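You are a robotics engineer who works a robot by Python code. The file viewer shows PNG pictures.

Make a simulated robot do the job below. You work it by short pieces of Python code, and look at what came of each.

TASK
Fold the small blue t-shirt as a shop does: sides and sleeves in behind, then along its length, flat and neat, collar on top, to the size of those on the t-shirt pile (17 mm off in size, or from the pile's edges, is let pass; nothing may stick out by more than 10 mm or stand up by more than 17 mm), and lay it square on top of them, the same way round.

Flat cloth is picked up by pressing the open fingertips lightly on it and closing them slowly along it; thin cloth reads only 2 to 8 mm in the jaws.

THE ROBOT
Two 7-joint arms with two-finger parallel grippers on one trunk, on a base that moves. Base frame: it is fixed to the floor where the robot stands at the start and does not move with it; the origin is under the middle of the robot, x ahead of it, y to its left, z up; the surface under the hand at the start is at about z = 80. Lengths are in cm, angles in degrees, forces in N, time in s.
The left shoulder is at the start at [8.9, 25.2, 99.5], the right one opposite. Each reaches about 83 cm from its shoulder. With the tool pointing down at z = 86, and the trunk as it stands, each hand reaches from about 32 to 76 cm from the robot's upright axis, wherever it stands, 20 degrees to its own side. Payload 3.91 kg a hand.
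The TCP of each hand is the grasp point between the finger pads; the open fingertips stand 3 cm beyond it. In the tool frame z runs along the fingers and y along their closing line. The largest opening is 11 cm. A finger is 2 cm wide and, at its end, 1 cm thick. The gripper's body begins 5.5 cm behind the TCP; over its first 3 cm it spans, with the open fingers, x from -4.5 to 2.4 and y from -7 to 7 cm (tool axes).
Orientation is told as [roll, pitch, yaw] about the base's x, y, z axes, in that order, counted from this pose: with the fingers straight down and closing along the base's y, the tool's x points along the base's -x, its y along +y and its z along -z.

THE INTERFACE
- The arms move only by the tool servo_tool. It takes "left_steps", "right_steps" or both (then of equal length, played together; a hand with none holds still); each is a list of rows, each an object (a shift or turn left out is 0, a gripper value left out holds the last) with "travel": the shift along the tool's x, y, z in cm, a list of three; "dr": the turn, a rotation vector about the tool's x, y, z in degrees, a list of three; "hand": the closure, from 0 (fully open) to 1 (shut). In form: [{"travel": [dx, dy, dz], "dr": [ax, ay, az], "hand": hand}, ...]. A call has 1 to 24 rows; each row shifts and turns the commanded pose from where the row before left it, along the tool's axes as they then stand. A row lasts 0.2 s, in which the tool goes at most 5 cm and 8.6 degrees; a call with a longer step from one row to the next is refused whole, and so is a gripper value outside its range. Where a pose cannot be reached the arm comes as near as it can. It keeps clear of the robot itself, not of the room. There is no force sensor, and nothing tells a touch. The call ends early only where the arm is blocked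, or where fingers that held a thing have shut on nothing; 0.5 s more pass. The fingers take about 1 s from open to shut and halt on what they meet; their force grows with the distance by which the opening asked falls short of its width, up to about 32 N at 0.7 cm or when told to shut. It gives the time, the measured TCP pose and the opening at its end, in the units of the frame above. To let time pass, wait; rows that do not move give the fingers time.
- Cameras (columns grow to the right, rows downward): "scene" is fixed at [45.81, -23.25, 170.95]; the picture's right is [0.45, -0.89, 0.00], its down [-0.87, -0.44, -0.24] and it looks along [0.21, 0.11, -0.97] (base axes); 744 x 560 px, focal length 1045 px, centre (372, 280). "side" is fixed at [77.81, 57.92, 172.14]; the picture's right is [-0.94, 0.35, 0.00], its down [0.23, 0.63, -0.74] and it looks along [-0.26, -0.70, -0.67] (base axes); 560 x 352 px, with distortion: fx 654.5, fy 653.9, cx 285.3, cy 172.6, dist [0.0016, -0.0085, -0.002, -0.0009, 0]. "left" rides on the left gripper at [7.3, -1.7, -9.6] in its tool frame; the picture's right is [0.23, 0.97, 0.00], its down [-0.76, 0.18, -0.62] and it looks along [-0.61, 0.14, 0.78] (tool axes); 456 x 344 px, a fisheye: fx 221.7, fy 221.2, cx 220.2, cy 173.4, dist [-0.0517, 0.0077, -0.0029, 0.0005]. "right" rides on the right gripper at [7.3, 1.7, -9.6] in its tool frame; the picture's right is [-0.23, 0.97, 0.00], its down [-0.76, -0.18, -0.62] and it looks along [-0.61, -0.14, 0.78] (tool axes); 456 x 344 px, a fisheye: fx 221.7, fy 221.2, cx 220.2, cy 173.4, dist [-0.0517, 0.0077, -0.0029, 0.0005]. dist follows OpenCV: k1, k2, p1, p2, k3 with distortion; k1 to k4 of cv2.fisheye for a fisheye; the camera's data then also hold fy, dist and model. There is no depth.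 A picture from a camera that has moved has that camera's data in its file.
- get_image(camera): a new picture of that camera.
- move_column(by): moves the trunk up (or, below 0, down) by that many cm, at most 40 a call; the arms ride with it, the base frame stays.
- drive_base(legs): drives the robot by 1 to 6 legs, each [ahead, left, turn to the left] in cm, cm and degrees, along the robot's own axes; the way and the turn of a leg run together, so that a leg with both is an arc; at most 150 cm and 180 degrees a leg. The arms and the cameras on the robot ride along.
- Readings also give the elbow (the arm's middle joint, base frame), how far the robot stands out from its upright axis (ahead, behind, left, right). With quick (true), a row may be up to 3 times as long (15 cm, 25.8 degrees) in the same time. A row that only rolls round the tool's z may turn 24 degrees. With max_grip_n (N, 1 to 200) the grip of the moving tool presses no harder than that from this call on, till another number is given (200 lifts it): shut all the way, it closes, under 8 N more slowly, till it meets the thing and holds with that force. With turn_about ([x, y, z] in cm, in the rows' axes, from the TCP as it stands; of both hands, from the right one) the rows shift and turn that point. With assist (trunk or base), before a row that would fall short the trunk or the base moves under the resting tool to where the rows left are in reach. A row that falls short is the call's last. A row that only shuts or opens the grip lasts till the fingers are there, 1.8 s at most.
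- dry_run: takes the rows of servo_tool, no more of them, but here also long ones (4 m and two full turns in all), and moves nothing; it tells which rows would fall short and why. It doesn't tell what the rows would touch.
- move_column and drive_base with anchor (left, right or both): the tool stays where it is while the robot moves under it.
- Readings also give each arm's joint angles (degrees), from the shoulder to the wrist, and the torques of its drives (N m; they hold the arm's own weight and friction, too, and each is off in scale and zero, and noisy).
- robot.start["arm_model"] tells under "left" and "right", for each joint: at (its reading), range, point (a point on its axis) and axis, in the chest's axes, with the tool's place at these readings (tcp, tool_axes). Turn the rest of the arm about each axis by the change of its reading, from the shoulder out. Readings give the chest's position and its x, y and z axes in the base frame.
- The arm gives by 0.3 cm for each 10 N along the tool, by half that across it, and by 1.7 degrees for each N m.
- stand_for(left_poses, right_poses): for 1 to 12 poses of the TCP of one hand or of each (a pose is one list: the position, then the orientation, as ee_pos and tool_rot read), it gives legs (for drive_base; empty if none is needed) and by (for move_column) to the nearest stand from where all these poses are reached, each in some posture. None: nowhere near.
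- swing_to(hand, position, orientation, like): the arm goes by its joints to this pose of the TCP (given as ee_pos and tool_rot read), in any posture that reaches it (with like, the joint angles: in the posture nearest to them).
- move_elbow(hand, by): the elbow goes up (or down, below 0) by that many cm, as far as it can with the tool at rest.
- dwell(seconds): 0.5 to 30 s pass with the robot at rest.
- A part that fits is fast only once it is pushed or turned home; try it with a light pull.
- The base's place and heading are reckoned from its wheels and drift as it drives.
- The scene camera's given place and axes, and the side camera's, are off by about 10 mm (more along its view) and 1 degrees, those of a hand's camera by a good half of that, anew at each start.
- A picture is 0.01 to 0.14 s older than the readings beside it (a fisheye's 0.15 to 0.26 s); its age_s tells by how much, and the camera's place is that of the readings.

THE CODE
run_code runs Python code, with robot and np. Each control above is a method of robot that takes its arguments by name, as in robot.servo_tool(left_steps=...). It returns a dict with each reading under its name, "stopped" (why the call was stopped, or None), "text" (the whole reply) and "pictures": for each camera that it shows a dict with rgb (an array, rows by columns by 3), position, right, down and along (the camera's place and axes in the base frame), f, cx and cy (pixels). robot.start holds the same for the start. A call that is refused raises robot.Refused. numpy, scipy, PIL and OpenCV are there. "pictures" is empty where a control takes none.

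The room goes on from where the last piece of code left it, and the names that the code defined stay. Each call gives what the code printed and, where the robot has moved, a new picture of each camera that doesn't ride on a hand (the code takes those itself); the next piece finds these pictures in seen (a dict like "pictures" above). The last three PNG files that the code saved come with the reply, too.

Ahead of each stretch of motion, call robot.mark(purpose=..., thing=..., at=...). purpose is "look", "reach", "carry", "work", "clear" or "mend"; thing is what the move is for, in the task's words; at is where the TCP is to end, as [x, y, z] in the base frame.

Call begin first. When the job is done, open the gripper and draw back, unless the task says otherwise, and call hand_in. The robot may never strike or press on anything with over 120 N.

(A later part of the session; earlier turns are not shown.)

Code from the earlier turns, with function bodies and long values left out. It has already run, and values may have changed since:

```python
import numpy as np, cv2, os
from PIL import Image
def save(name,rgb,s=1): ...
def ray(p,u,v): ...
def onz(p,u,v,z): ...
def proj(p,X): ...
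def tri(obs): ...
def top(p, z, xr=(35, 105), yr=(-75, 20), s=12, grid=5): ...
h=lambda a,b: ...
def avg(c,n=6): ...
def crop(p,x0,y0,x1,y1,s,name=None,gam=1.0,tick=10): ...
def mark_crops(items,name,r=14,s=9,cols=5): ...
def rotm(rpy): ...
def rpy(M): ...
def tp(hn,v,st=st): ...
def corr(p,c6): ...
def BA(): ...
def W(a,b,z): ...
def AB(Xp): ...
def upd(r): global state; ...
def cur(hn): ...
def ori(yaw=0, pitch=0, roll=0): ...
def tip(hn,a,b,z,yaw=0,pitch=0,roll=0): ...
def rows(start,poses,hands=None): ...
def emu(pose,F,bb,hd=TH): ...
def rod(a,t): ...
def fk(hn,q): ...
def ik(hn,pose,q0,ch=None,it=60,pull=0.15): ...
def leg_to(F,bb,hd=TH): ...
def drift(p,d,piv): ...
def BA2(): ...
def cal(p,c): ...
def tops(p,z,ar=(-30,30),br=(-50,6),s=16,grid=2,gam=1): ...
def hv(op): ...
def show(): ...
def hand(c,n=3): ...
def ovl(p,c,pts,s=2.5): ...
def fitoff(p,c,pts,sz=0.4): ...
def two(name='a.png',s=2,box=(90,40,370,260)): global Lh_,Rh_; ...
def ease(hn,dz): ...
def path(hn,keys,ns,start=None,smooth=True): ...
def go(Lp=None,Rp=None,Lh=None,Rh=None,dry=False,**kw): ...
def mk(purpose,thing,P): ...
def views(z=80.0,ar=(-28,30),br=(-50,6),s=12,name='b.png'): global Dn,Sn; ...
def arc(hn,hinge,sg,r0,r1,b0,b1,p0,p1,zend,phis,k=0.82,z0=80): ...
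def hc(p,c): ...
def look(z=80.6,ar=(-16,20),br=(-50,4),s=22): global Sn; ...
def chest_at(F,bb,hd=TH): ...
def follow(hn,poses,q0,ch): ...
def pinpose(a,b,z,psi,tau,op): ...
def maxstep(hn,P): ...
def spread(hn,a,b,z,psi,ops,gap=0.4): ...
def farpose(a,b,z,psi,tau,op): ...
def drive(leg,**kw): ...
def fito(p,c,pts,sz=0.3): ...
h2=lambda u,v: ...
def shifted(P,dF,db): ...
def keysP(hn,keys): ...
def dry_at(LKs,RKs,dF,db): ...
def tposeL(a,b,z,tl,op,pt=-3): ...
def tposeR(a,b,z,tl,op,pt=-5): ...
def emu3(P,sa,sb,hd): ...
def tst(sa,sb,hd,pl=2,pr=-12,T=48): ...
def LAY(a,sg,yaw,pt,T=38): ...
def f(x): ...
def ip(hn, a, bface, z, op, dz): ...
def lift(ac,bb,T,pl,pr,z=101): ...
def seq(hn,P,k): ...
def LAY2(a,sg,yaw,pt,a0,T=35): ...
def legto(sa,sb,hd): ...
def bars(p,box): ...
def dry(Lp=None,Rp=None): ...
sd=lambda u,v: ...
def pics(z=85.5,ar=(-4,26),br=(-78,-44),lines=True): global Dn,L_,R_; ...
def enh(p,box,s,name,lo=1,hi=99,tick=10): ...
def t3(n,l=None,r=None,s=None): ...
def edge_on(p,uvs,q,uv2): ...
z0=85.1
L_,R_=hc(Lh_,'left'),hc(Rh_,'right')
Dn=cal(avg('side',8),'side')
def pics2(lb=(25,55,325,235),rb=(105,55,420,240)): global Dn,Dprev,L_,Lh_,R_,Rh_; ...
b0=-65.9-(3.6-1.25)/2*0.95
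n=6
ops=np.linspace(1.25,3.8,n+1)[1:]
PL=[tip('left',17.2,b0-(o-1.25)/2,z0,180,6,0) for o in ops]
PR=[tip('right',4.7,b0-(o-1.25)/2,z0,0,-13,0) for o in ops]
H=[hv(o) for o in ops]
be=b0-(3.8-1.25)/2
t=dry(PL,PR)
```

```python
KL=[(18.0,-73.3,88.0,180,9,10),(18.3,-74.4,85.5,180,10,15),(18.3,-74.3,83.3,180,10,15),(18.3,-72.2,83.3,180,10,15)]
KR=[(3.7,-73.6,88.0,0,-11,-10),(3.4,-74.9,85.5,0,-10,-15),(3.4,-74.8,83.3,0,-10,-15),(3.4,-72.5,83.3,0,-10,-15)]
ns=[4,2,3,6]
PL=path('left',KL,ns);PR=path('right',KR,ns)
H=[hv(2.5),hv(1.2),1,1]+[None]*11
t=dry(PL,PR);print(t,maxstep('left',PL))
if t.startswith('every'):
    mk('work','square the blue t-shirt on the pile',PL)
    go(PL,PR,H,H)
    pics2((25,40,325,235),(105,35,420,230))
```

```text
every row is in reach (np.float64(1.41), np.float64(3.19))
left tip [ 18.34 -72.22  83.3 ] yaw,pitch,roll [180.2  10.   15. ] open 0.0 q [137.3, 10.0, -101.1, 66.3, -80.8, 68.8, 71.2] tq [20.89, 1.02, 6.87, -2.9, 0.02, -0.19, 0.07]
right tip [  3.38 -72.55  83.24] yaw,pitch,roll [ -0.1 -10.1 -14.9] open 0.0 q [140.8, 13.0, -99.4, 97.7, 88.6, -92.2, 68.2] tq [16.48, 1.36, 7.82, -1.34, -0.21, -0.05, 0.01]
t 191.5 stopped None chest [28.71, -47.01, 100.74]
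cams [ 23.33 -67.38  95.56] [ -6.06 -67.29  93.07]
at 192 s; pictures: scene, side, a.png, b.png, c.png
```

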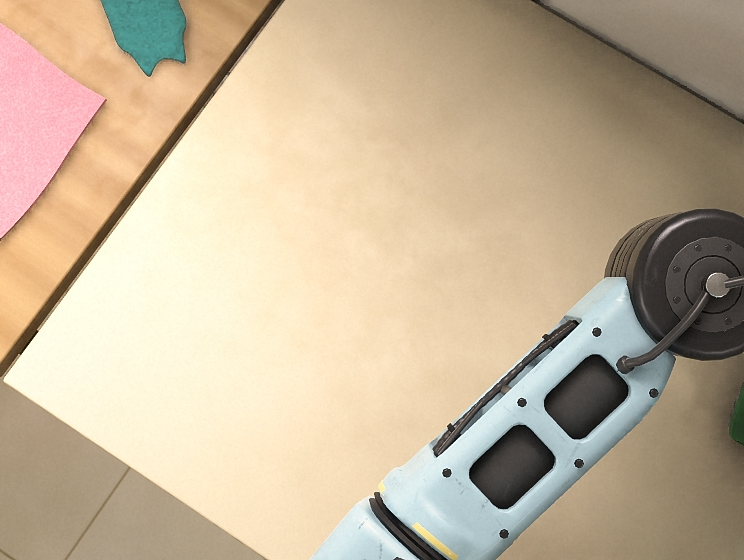

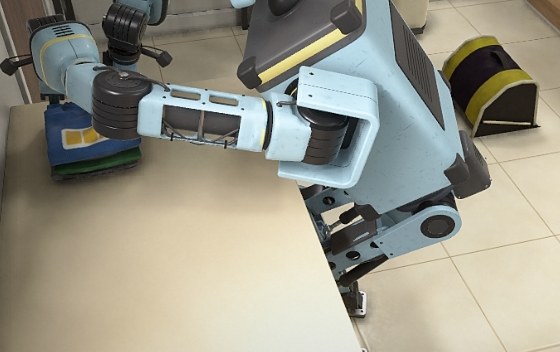

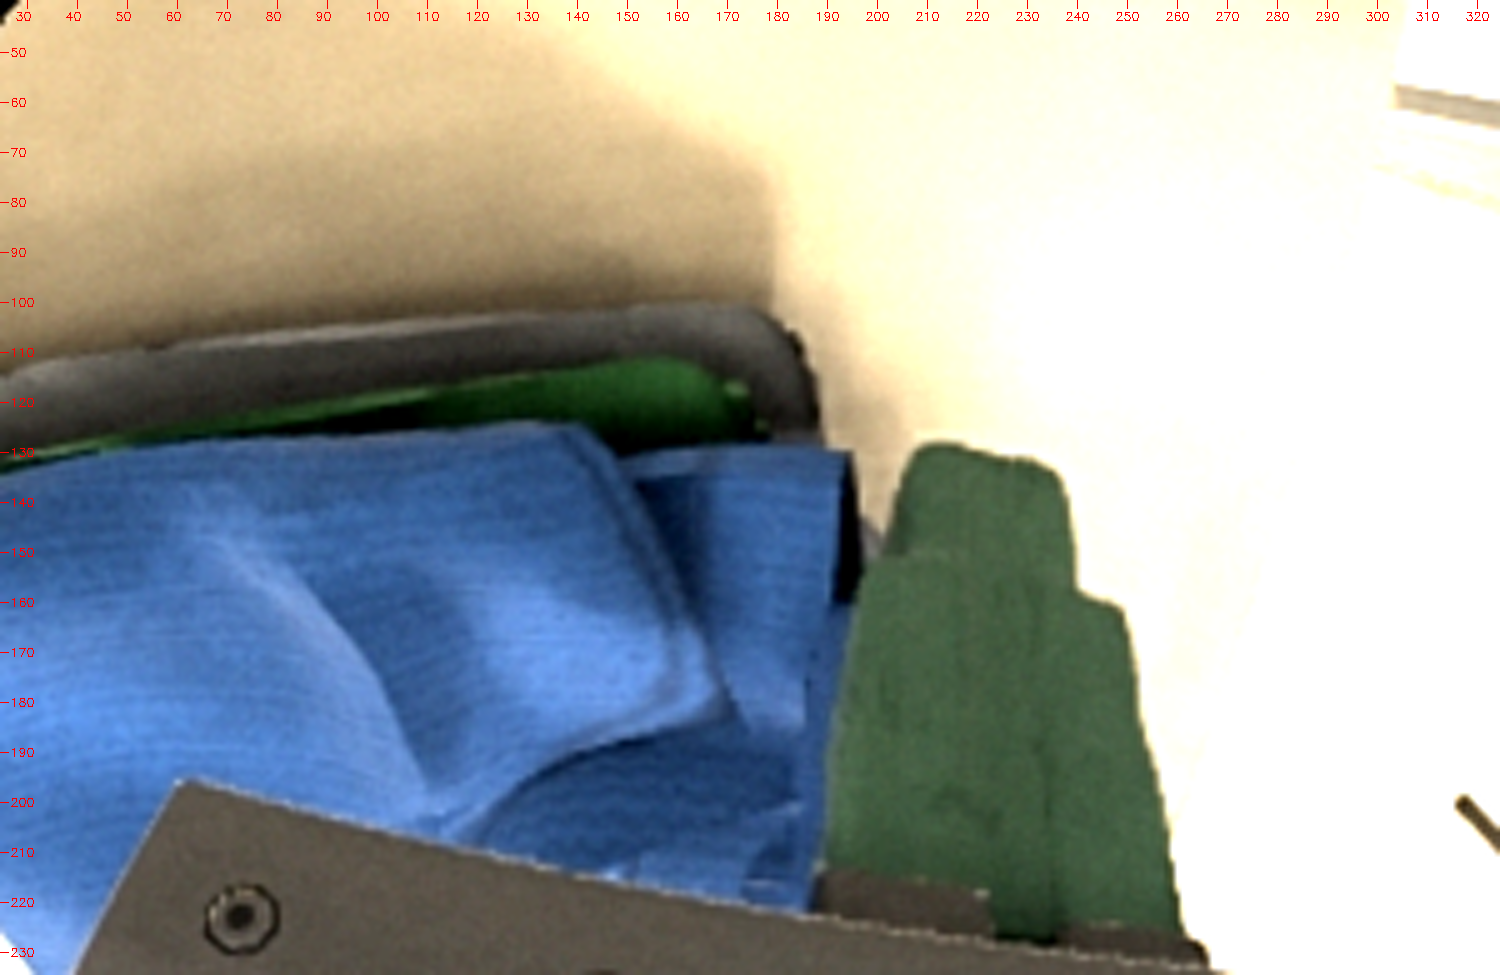

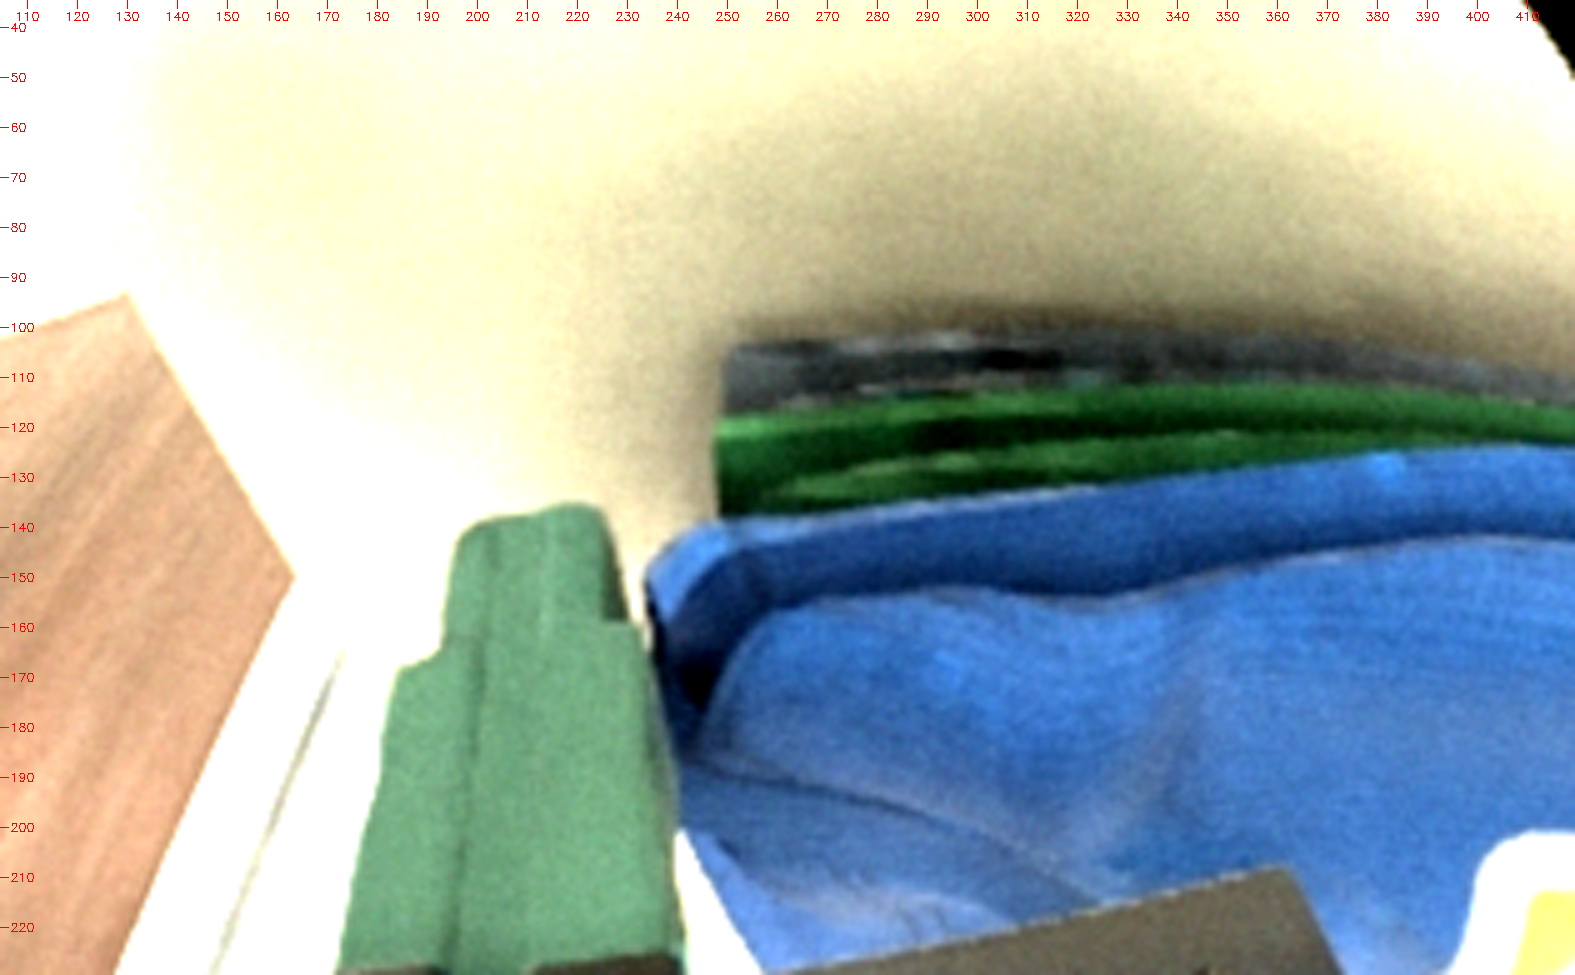

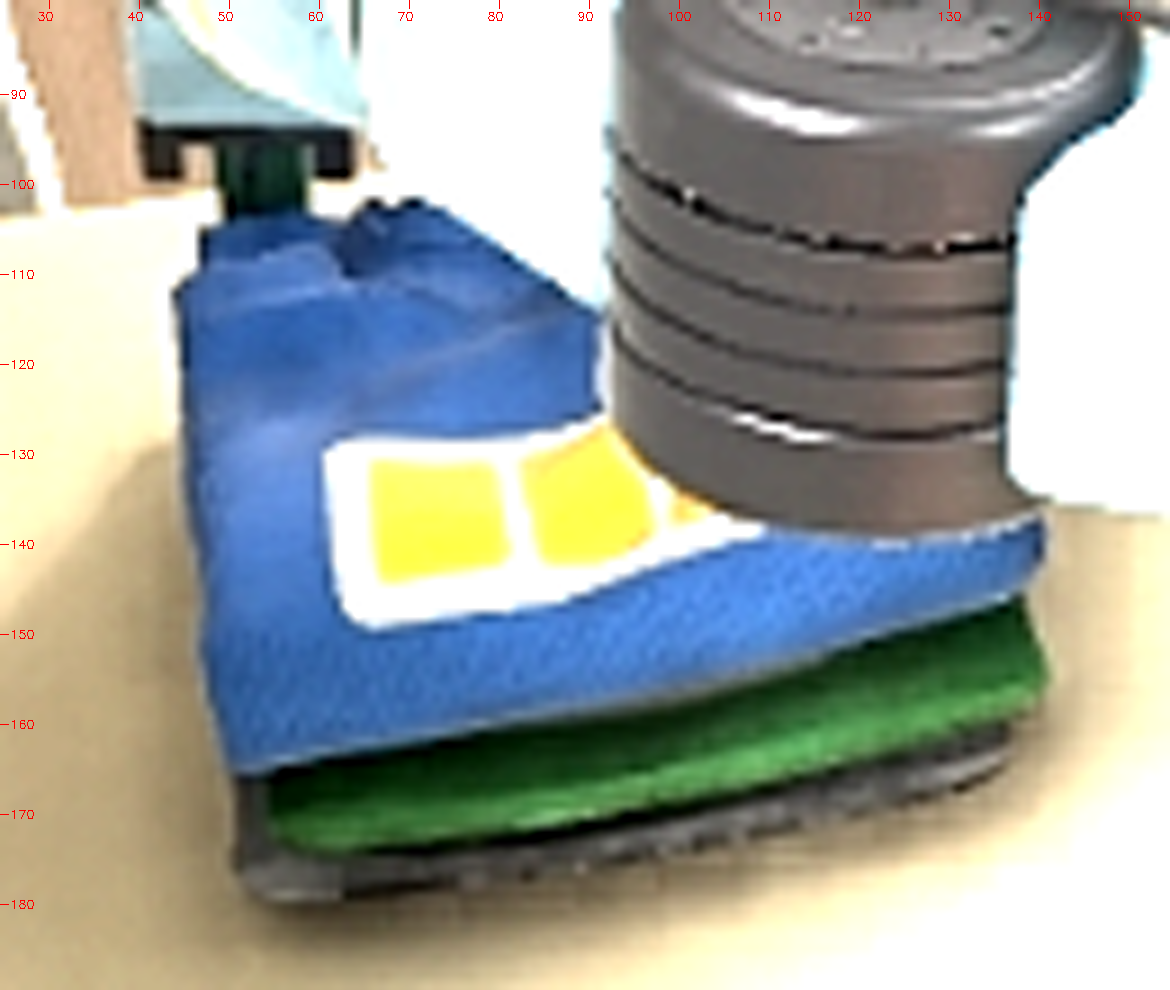

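```python
print('green near sh corner',AB(onz(R_,248,120,82.2)),'green far sh',AB(onz(L_,165,114,82.4)))
print('side: green near fold corner',AB(onz(Dn,140,154.5,82.8)),'was',AB(onz(Dprev,134.5,153,82.8)),' grey far fold',AB(onz(Dn,52,177.5,80.6)),'was',AB(onz(Dprev,47.5,172.5,80.6)))
# image registration of the pile's front face in the side camera
def reg(box):
    x0,y0,x1,y1=box;A=cv2.resize(Dprev['rgb'][y0:y1,x0:x1],None,fx=4,fy=4,interpolation=cv2.INTER_CUBIC);B=cv2.resize(Dn['rgb'][y0-8:y1+10,x0-8:x1+10],None,fx=4,fy=4,interpolation=cv2.INTER_CUBIC)
    r=cv2.matchTemplate(B,A,cv2.TM_CCOEFF_NORMED);_,m,_,l=cv2.minMaxLoc(r);return np.array(l)/4-8,round(m,2)
for nm,box,z in[('pile far',(43,161,62,178),81.5),('pile near',(120,147,140,167),81.5),('print',(55,120,80,147),86.8),('blue far fold',(41,150,60,163),84.5)]:
    d,m=reg(box);c=np.array([(box[0]+box[2])/2,(box[1]+box[3])/2]);print(nm,d,m,AB(onz(Dprev,*c,z)),AB(onz(Dn,*(c+d),z))-AB(onz(Dprev,*c,z)))
t3('far hem corner',(194.5,130),None,(47,105));t3('far shoulder',(140,125),None,(44.5,111))
for z in(84,84.5,85): print(z,'near hem c',AB(onz(R_,234,149,z)),'near sh',AB(onz(R_,258,157,z+.5)))
Image.fromarray(np.hstack([tops(L_,82.5,(-4,26),(-78,-44),24,gam=.7),tops(R_,82.5,(-4,26),(-78,-44),24,gam=.7)])).save('a.png')
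```

```text
green near sh corner [  1.91 -70.17  82.2 ] green far sh [ 19.71 -68.7   82.4 ]
side: green near fold corner [  1.18 -51.19  82.8 ] was [  2.23 -51.94  82.8 ]  grey far fold [ 19.12 -50.95  80.6 ] was [ 20.01 -52.72  80.6 ]
pile far [4.   5.25] 0.93 [ 18.82 -52.34  81.5 ] [-0.79  1.82  0.  ]
pile near [5.25 3.  ] 0.95 [  3.31 -52.46  81.5 ] [-0.97  1.21  0.  ]
print [4. 5.] 0.97 [ 14.69 -56.51  86.8 ] [-0.76  1.83  0.  ]
blue far fold [4.5  5.75] 0.97 [ 18.52 -52.85  84.5 ] [-0.88  2.01  0.  ]
far hem corner [ 19.45 -70.2   84.83] [0.17, 0.17] 
far shoulder [ 19.79 -67.3   85.42] [0.15, 0.15] 
84 near hem c [  2.64 -70.93  84.  ] near sh [  2.86 -69.47  84.5 ]
84.5 near hem c [  2.16 -70.73  84.5 ] near sh [  2.34 -69.35  85.  ]
85 near hem c [  1.68 -70.53  85.  ] near sh [  1.82 -69.22  85.5 ]
at 192 s; pictures: a.png
```

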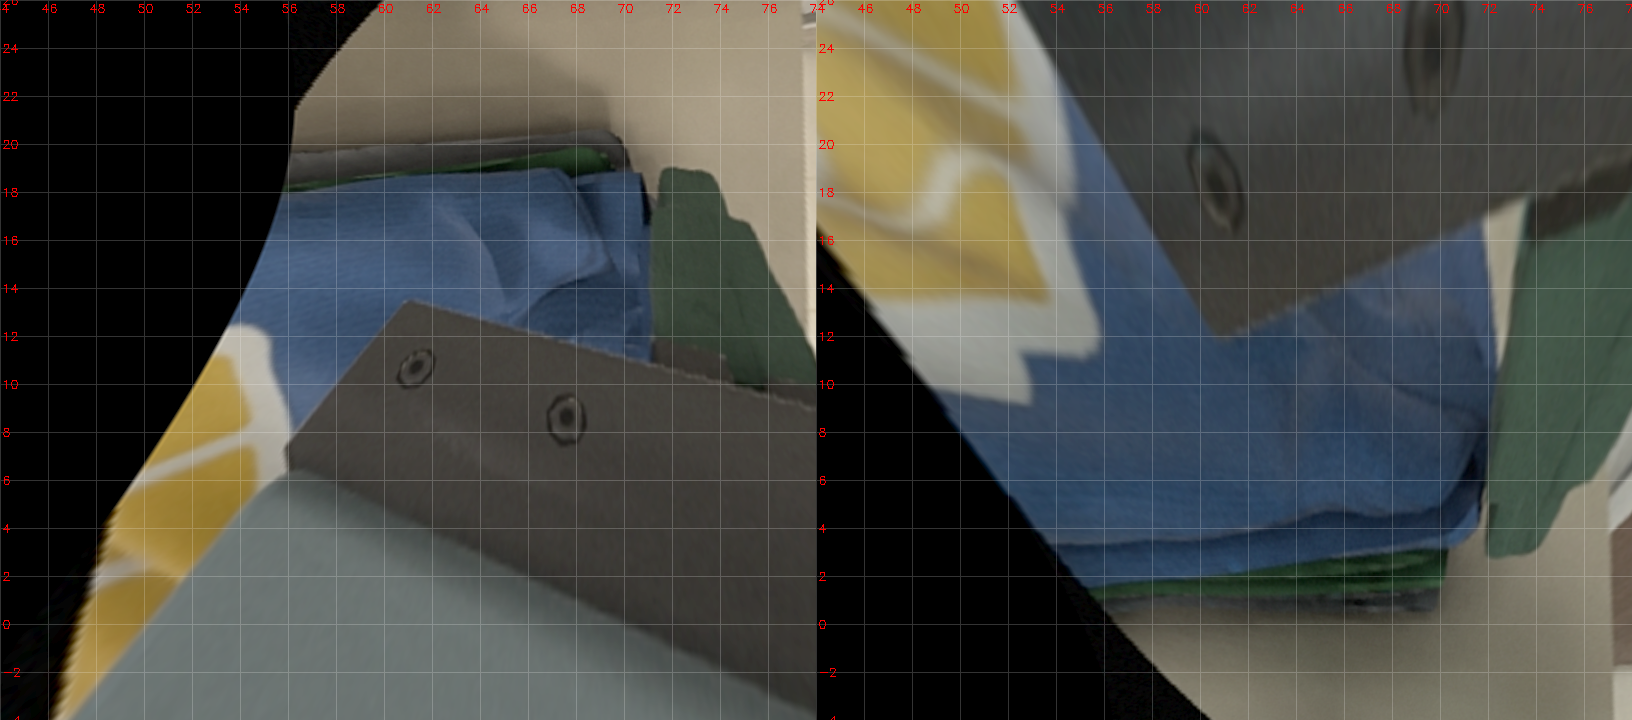

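```python
KL=[(18.3,-72.5,87.3,180,9,11),(17.9,-67,88.6,180,7,2),(17.8,-64.7,87.2,180,6,0),(17.8,-64.6,84.95,180,6,0),(17.8,-67.2,84.95,180,6,0)]
KR=[(3.4,-72.8,87.3,0,-10,-11),(3.6,-66.5,89.0,0,-10,-2),(3.7,-64.0,87.4,0,-10,0),(3.7,-63.8,84.7,0,-10,0),(3.7,-63.8,84.7,0,-10,0)]
ns=[3,3,3,4,6]
PL=path('left',KL,ns);PR=path('right',KR,ns)
HL=[None]*3+[hv(1.5),hv(3),hv(3.6)]+[None]*13;HR=[None]*3+[hv(2.5),hv(5),hv(7),hv(8)]+[None]*12
t=dry(PL,PR);print(t,maxstep('left',PL),maxstep('right',PR))
if t.startswith('every'):
    mk('work','smooth the blue t-shirt on the pile',PL)
    go(PL,PR,HL,HR)
    pics2((25,55,325,235),(105,55,420,240))
```

```text
every row is in reach (np.float64(2.28), np.float64(3.76)) (np.float64(2.66), np.float64(3.68))
left tip [ 17.76 -67.16  84.98] yaw,pitch,roll [179.9   6.1   0. ] open 3.59 q [141.5, 7.3, -104.5, 61.0, -76.2, 84.5, 68.2] tq [20.95, 1.75, 5.49, -2.43, -0.09, -0.28, 0.02]
right tip [  3.71 -63.81  84.87] yaw,pitch,roll [  0.2 -10.2   0.1] open 7.99 q [138.1, 8.8, -91.7, 94.0, 92.5, -85.5, 68.6] tq [14.82, 1.02, 6.56, -0.94, 0.02, 0.03, 0.03]
t 196.2 stopped None chest [28.71, -47.01, 100.55]
cams [ 23.49 -65.36  97.71] [ -5.9  -61.68  95.65]
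at 196 s; pictures: scene, side, a.png, b.png, c.png
```

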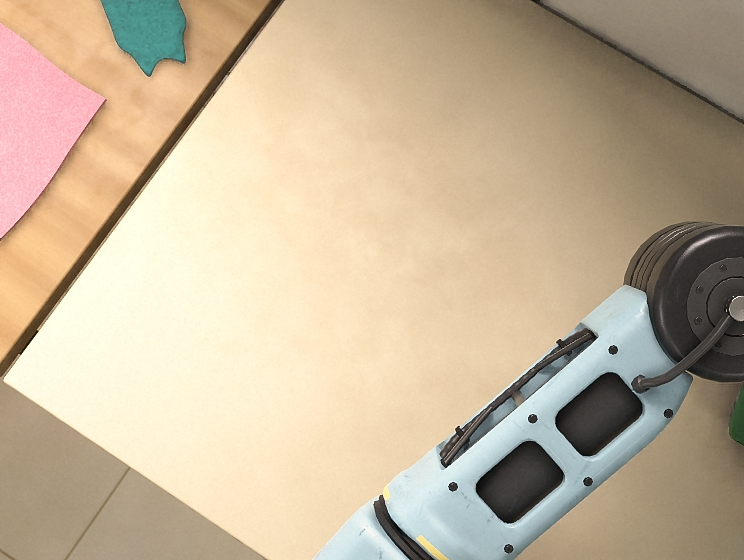

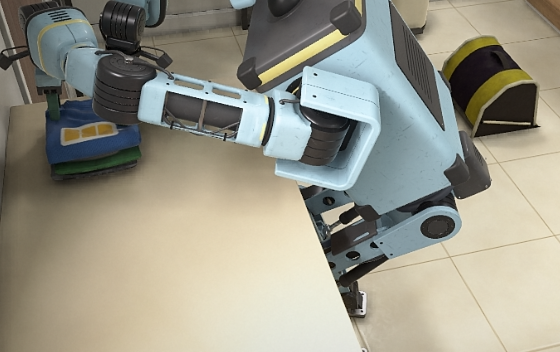

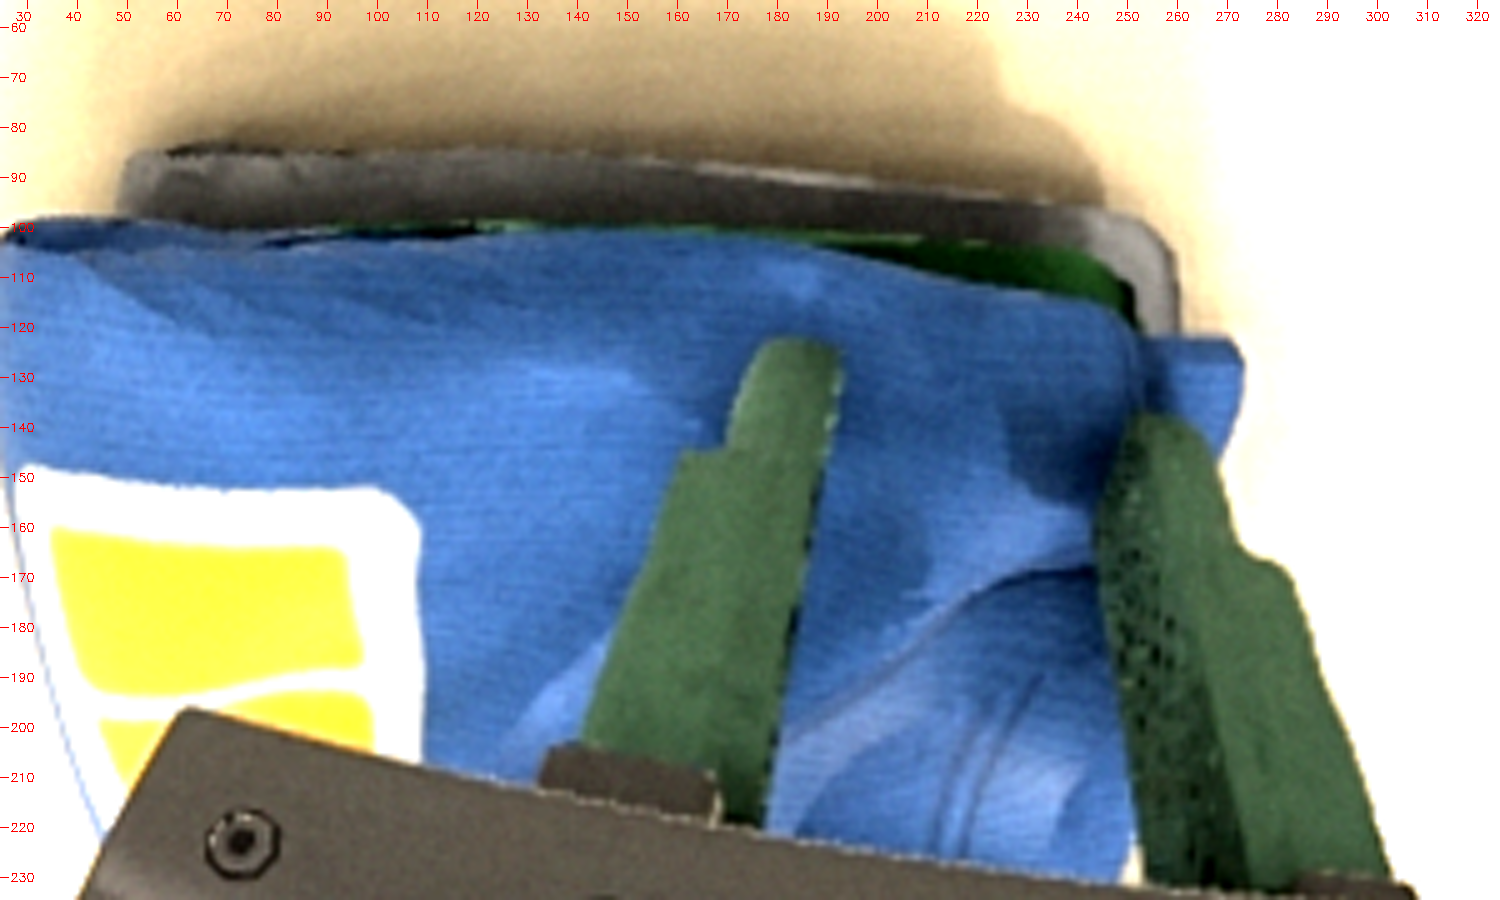

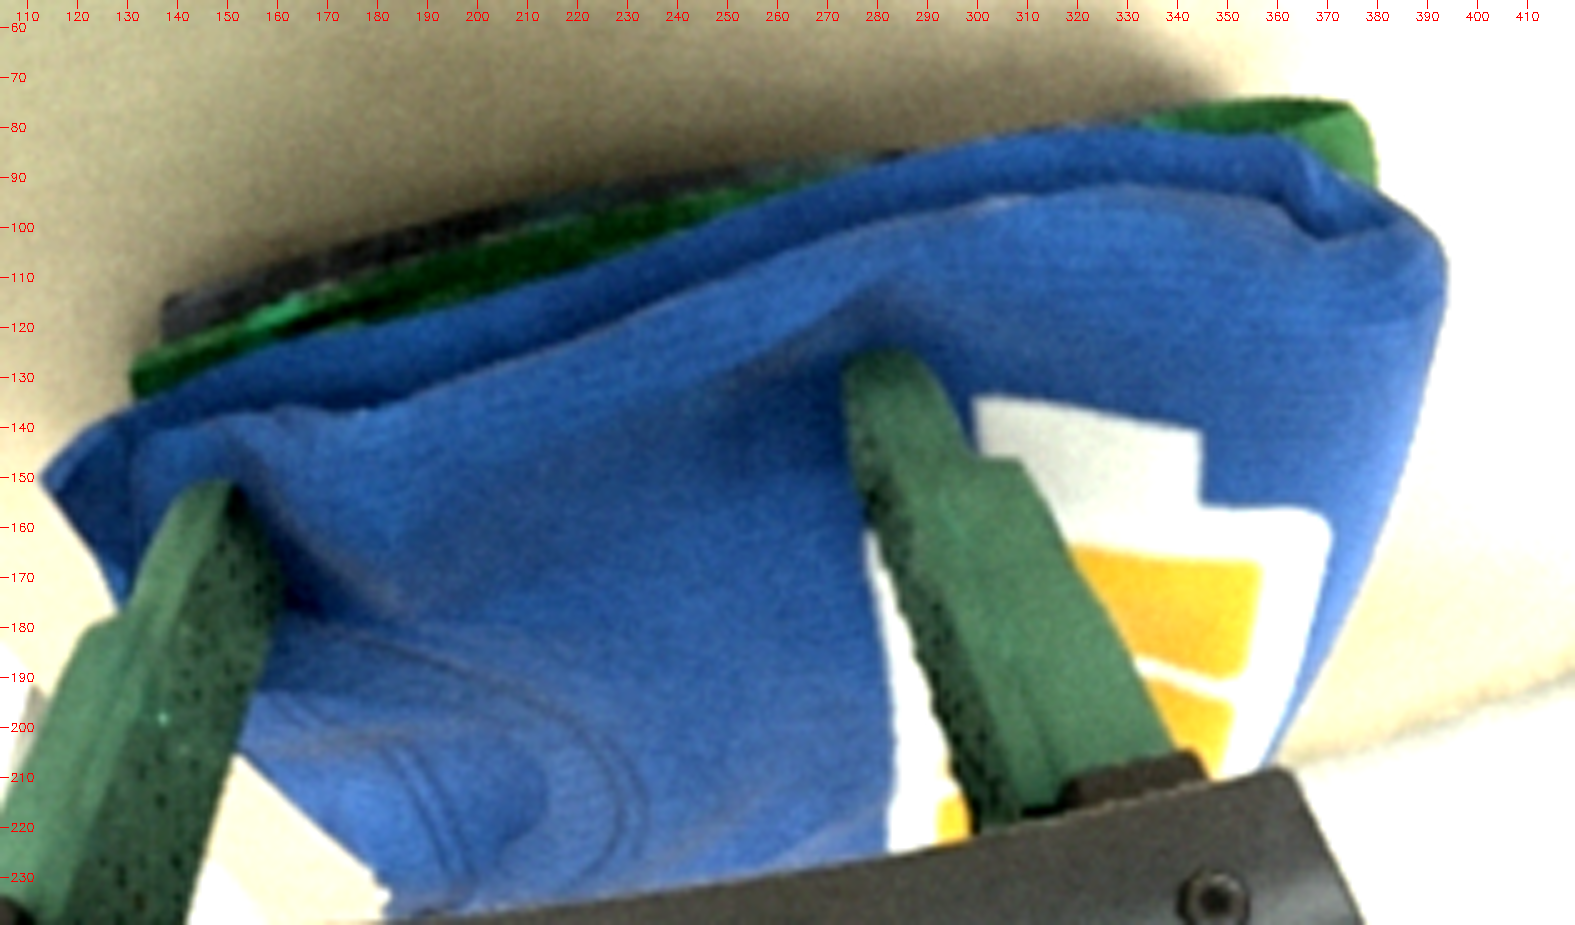

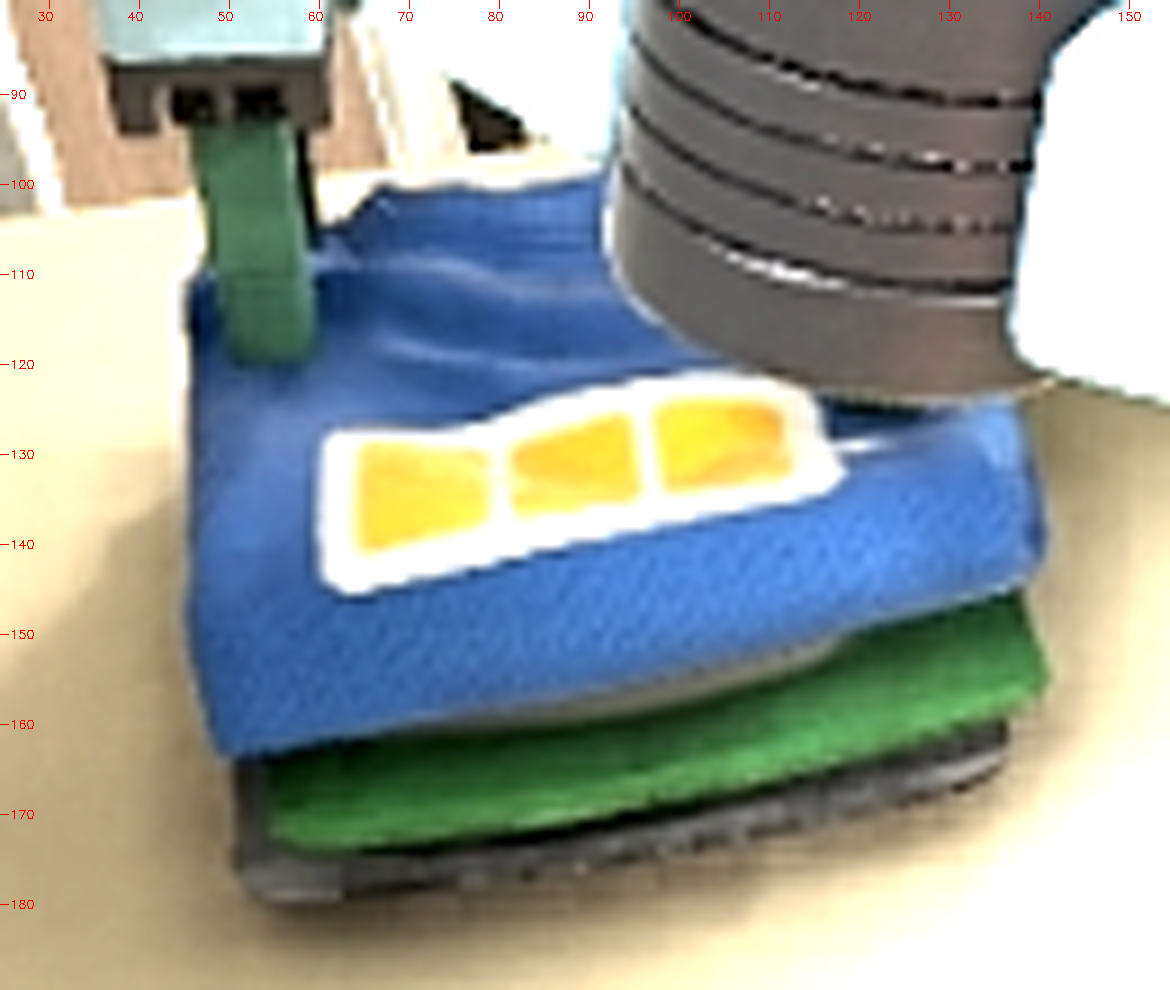

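```python
t3('far bar c/f',(93,164),None,(64.5,128.5));t3('far bar f/f',(35,160),None,(64.5,141));t3('far bar f/n',(43,193),None,(79,137.5))
t3('near bar f/f',None,(353,190),(98,134.5));t3('near bar f/n',None,(357,167),(112.5,132.5))
t3('far shoulder',(247,117),None,(45.5,111))
for z in(84.3,84.8,85.3): print(z,'far hem c',AB(onz(L_,273,123,z)),'far sh',AB(onz(L_,247,117,z)),AB(onz(L_,252,133,z)),'near hem c',AB(onz(R_,113,150,z)),'near sh',AB(onz(R_,131,143,z)),'Rloop',AB(onz(R_,393,105,z+1.5)))
t3('blue near loop low',None,(364,84),(139.5,142));t3('blue far loop',(28,100),None,(48,162))
print('green near sh corner',AB(onz(R_,131,127,82.2)),'green far sh',AB(onz(L_,246,108,82.4)),'green near fold',AB(onz(R_,375,76,82.6)))
for nm,box,z in[('pile far',(47,166,66,183),81.5),('pile near',(124,151,144,170),81.5)]:
    d,m=reg(box);print(nm,d,m)
Image.fromarray(np.hstack([tops(L_,85,(-4,26),(-78,-44),24,gam=.7),tops(R_,85,(-4,26),(-78,-44),24,gam=.7)])).save('a.png')
```

```text
far bar c/f [ 15.34 -59.    86.33] [0.03, 0.03] 
far bar f/f [ 15.18 -53.83  87.12] [0.06, 0.06] 
far bar f/n [ 12.31 -54.04  87.32] [0.08, 0.08] 
near bar f/f [  8.49 -53.81  87.25] [0.23, 0.23] 
near bar f/n [  5.7  -54.14  87.07] [0.14, 0.14] 
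far shoulder [ 19.72 -68.46  84.61] [0.06, 0.06] 
84.3 far hem c [ 19.74 -70.3   84.3 ] far sh [ 19.69 -68.5   84.3 ] [ 18.69 -69.14  84.3 ] near hem c [  2.15 -71.13  84.3 ] near sh [  1.99 -69.39  84.3 ] Rloop [  1.37 -51.16  85.8 ]
84.8 far hem c [ 19.88 -70.12  84.8 ] far sh [ 19.83 -68.38  84.8 ] [ 18.87 -69.    84.8 ] near hem c [  1.8  -70.72  84.8 ] near sh [  1.65 -69.05  84.8 ] Rloop [  1.   -51.69  86.3 ]
85.3 far hem c [ 20.02 -69.93  85.3 ] far sh [ 19.97 -68.27  85.3 ] [ 19.05 -68.86  85.3 ] near hem c [  1.44 -70.3   85.3 ] near sh [  1.3  -68.71  85.3 ] Rloop [  0.63 -52.22  86.8 ]
blue near loop low [  0.69 -53.1   84.43] [0.19, 0.19] 
blue far loop [ 18.89 -51.15  84.6 ] [0.07, 0.07] 
green near sh corner [  1.96 -70.02  82.2 ] green far sh [ 19.8  -68.68  82.4 ] green near fold [  0.81 -50.64  82.6 ]
pile far [-0.25  0.  ] 0.97
pile near [0. 0.] 0.97
at 196 s; pictures: a.png
```

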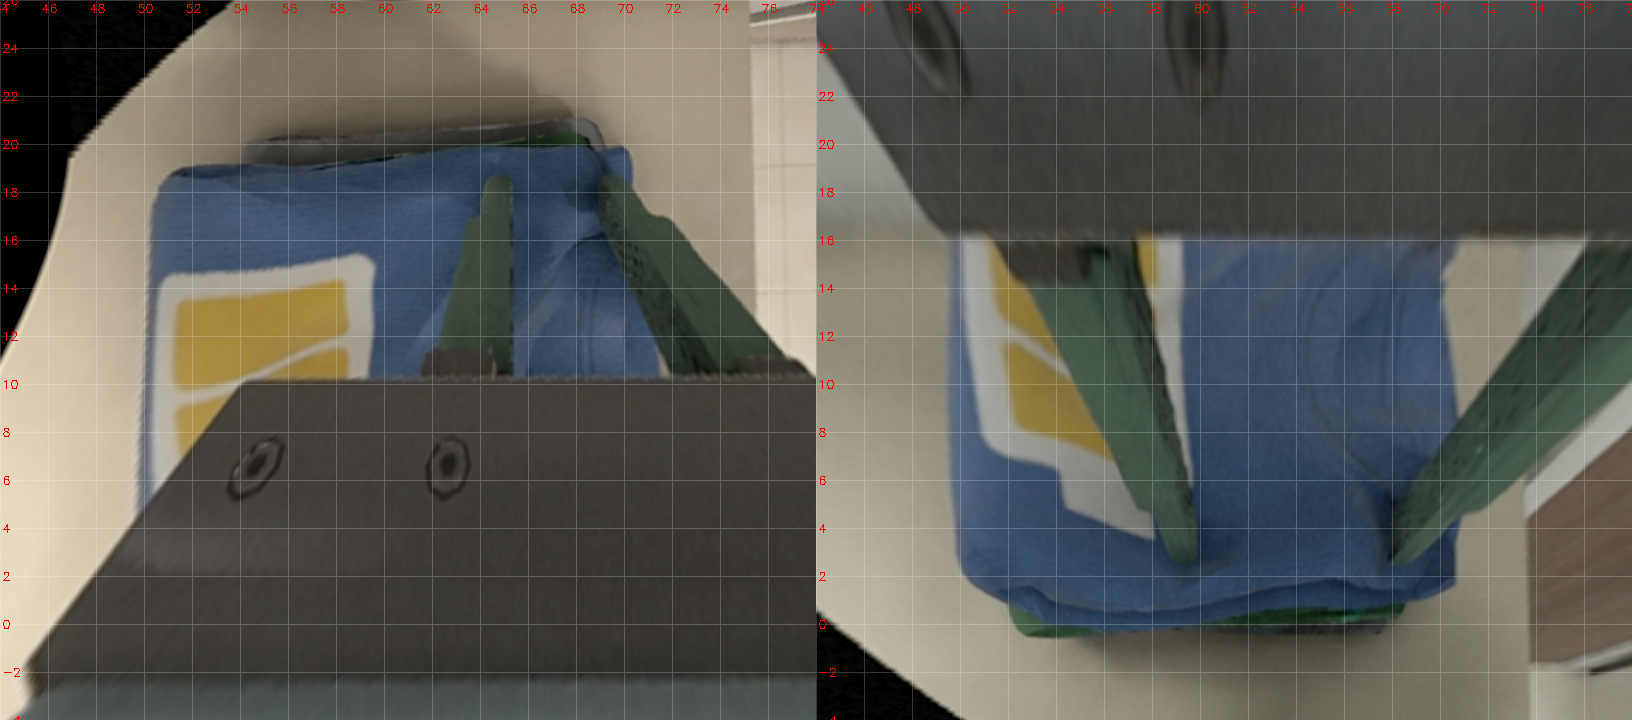

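```python
aL2,aR2,bL2,bR2=14.7,5.3,-55.2,-55.8
zp=85.1
KL=[(17.7,-67.0,87.6,180,5,0),(15.6,-59,89.6,180,0,0),(aL2,bL2,88.4,180,-3,-2),(aL2,bL2,zp,180,-3,-2)]
KR=[(3.7,-63.8,87.6,0,-10,0),(4.8,-58.5,89.6,0,-10,0),(aR2,bR2,88.4,0,-10,2),(aR2,bR2,zp+.1,0,-10,2)]
ns=[2,3,3,5]
PL=path('left',KL,ns);PR=path('right',KR,ns)
HL=[None]*2+[hv(3.5)]+[None]*10;HR=[None]*2+[hv(6),hv(4.5),hv(3.5)]+[None]*8
for o in np.linspace(3.5,5.4,6)[1:]:
    PL.append(tip('left',aL2,bL2+(o-3.5)/2,zp,180,-3,-2));PR.append(tip('right',aR2,bR2+(o-3.5)/2,zp+.1,0,-10,2));HL.append(hv(o));HR.append(hv(o))
t=dry(PL,PR);print(t,maxstep('left',PL),maxstep('right',PR))
if t.startswith('every'):
    mk('work','press the fold of the blue t-shirt flat',PL)
    go(PL,PR,HL,HR)
    pics2((100,55,400,235),(45,55,360,240))
```

```text
every row is in reach (np.float64(3.6), np.float64(1.96)) (np.float64(2.46), np.float64(0.96))
left tip [ 14.68 -54.36  85.24] yaw,pitch,roll [180.   -2.8  -2. ] open 5.4 q [144.5, 28.1, -104.7, 82.6, -71.3, 89.4, 68.2] tq [18.59, 0.19, 5.91, -2.56, 0.06, 0.09, 0.07]
right tip [  5.34 -54.9   85.24] yaw,pitch,roll [  0.2 -10.    2. ] open 5.37 q [138.6, -5.5, -90.9, 80.0, 93.9, -84.6, 68.9] tq [16.03, 1.34, 7.47, -1.28, 0.02, 0.25, 0.05]
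t 200.5 stopped None chest [28.74, -47.04, 100.41]
cams [ 22.31 -52.99  97.02] [ -4.28 -53.19  96.11]
at 201 s; pictures: scene, side, a.png, b.png, c.png
```

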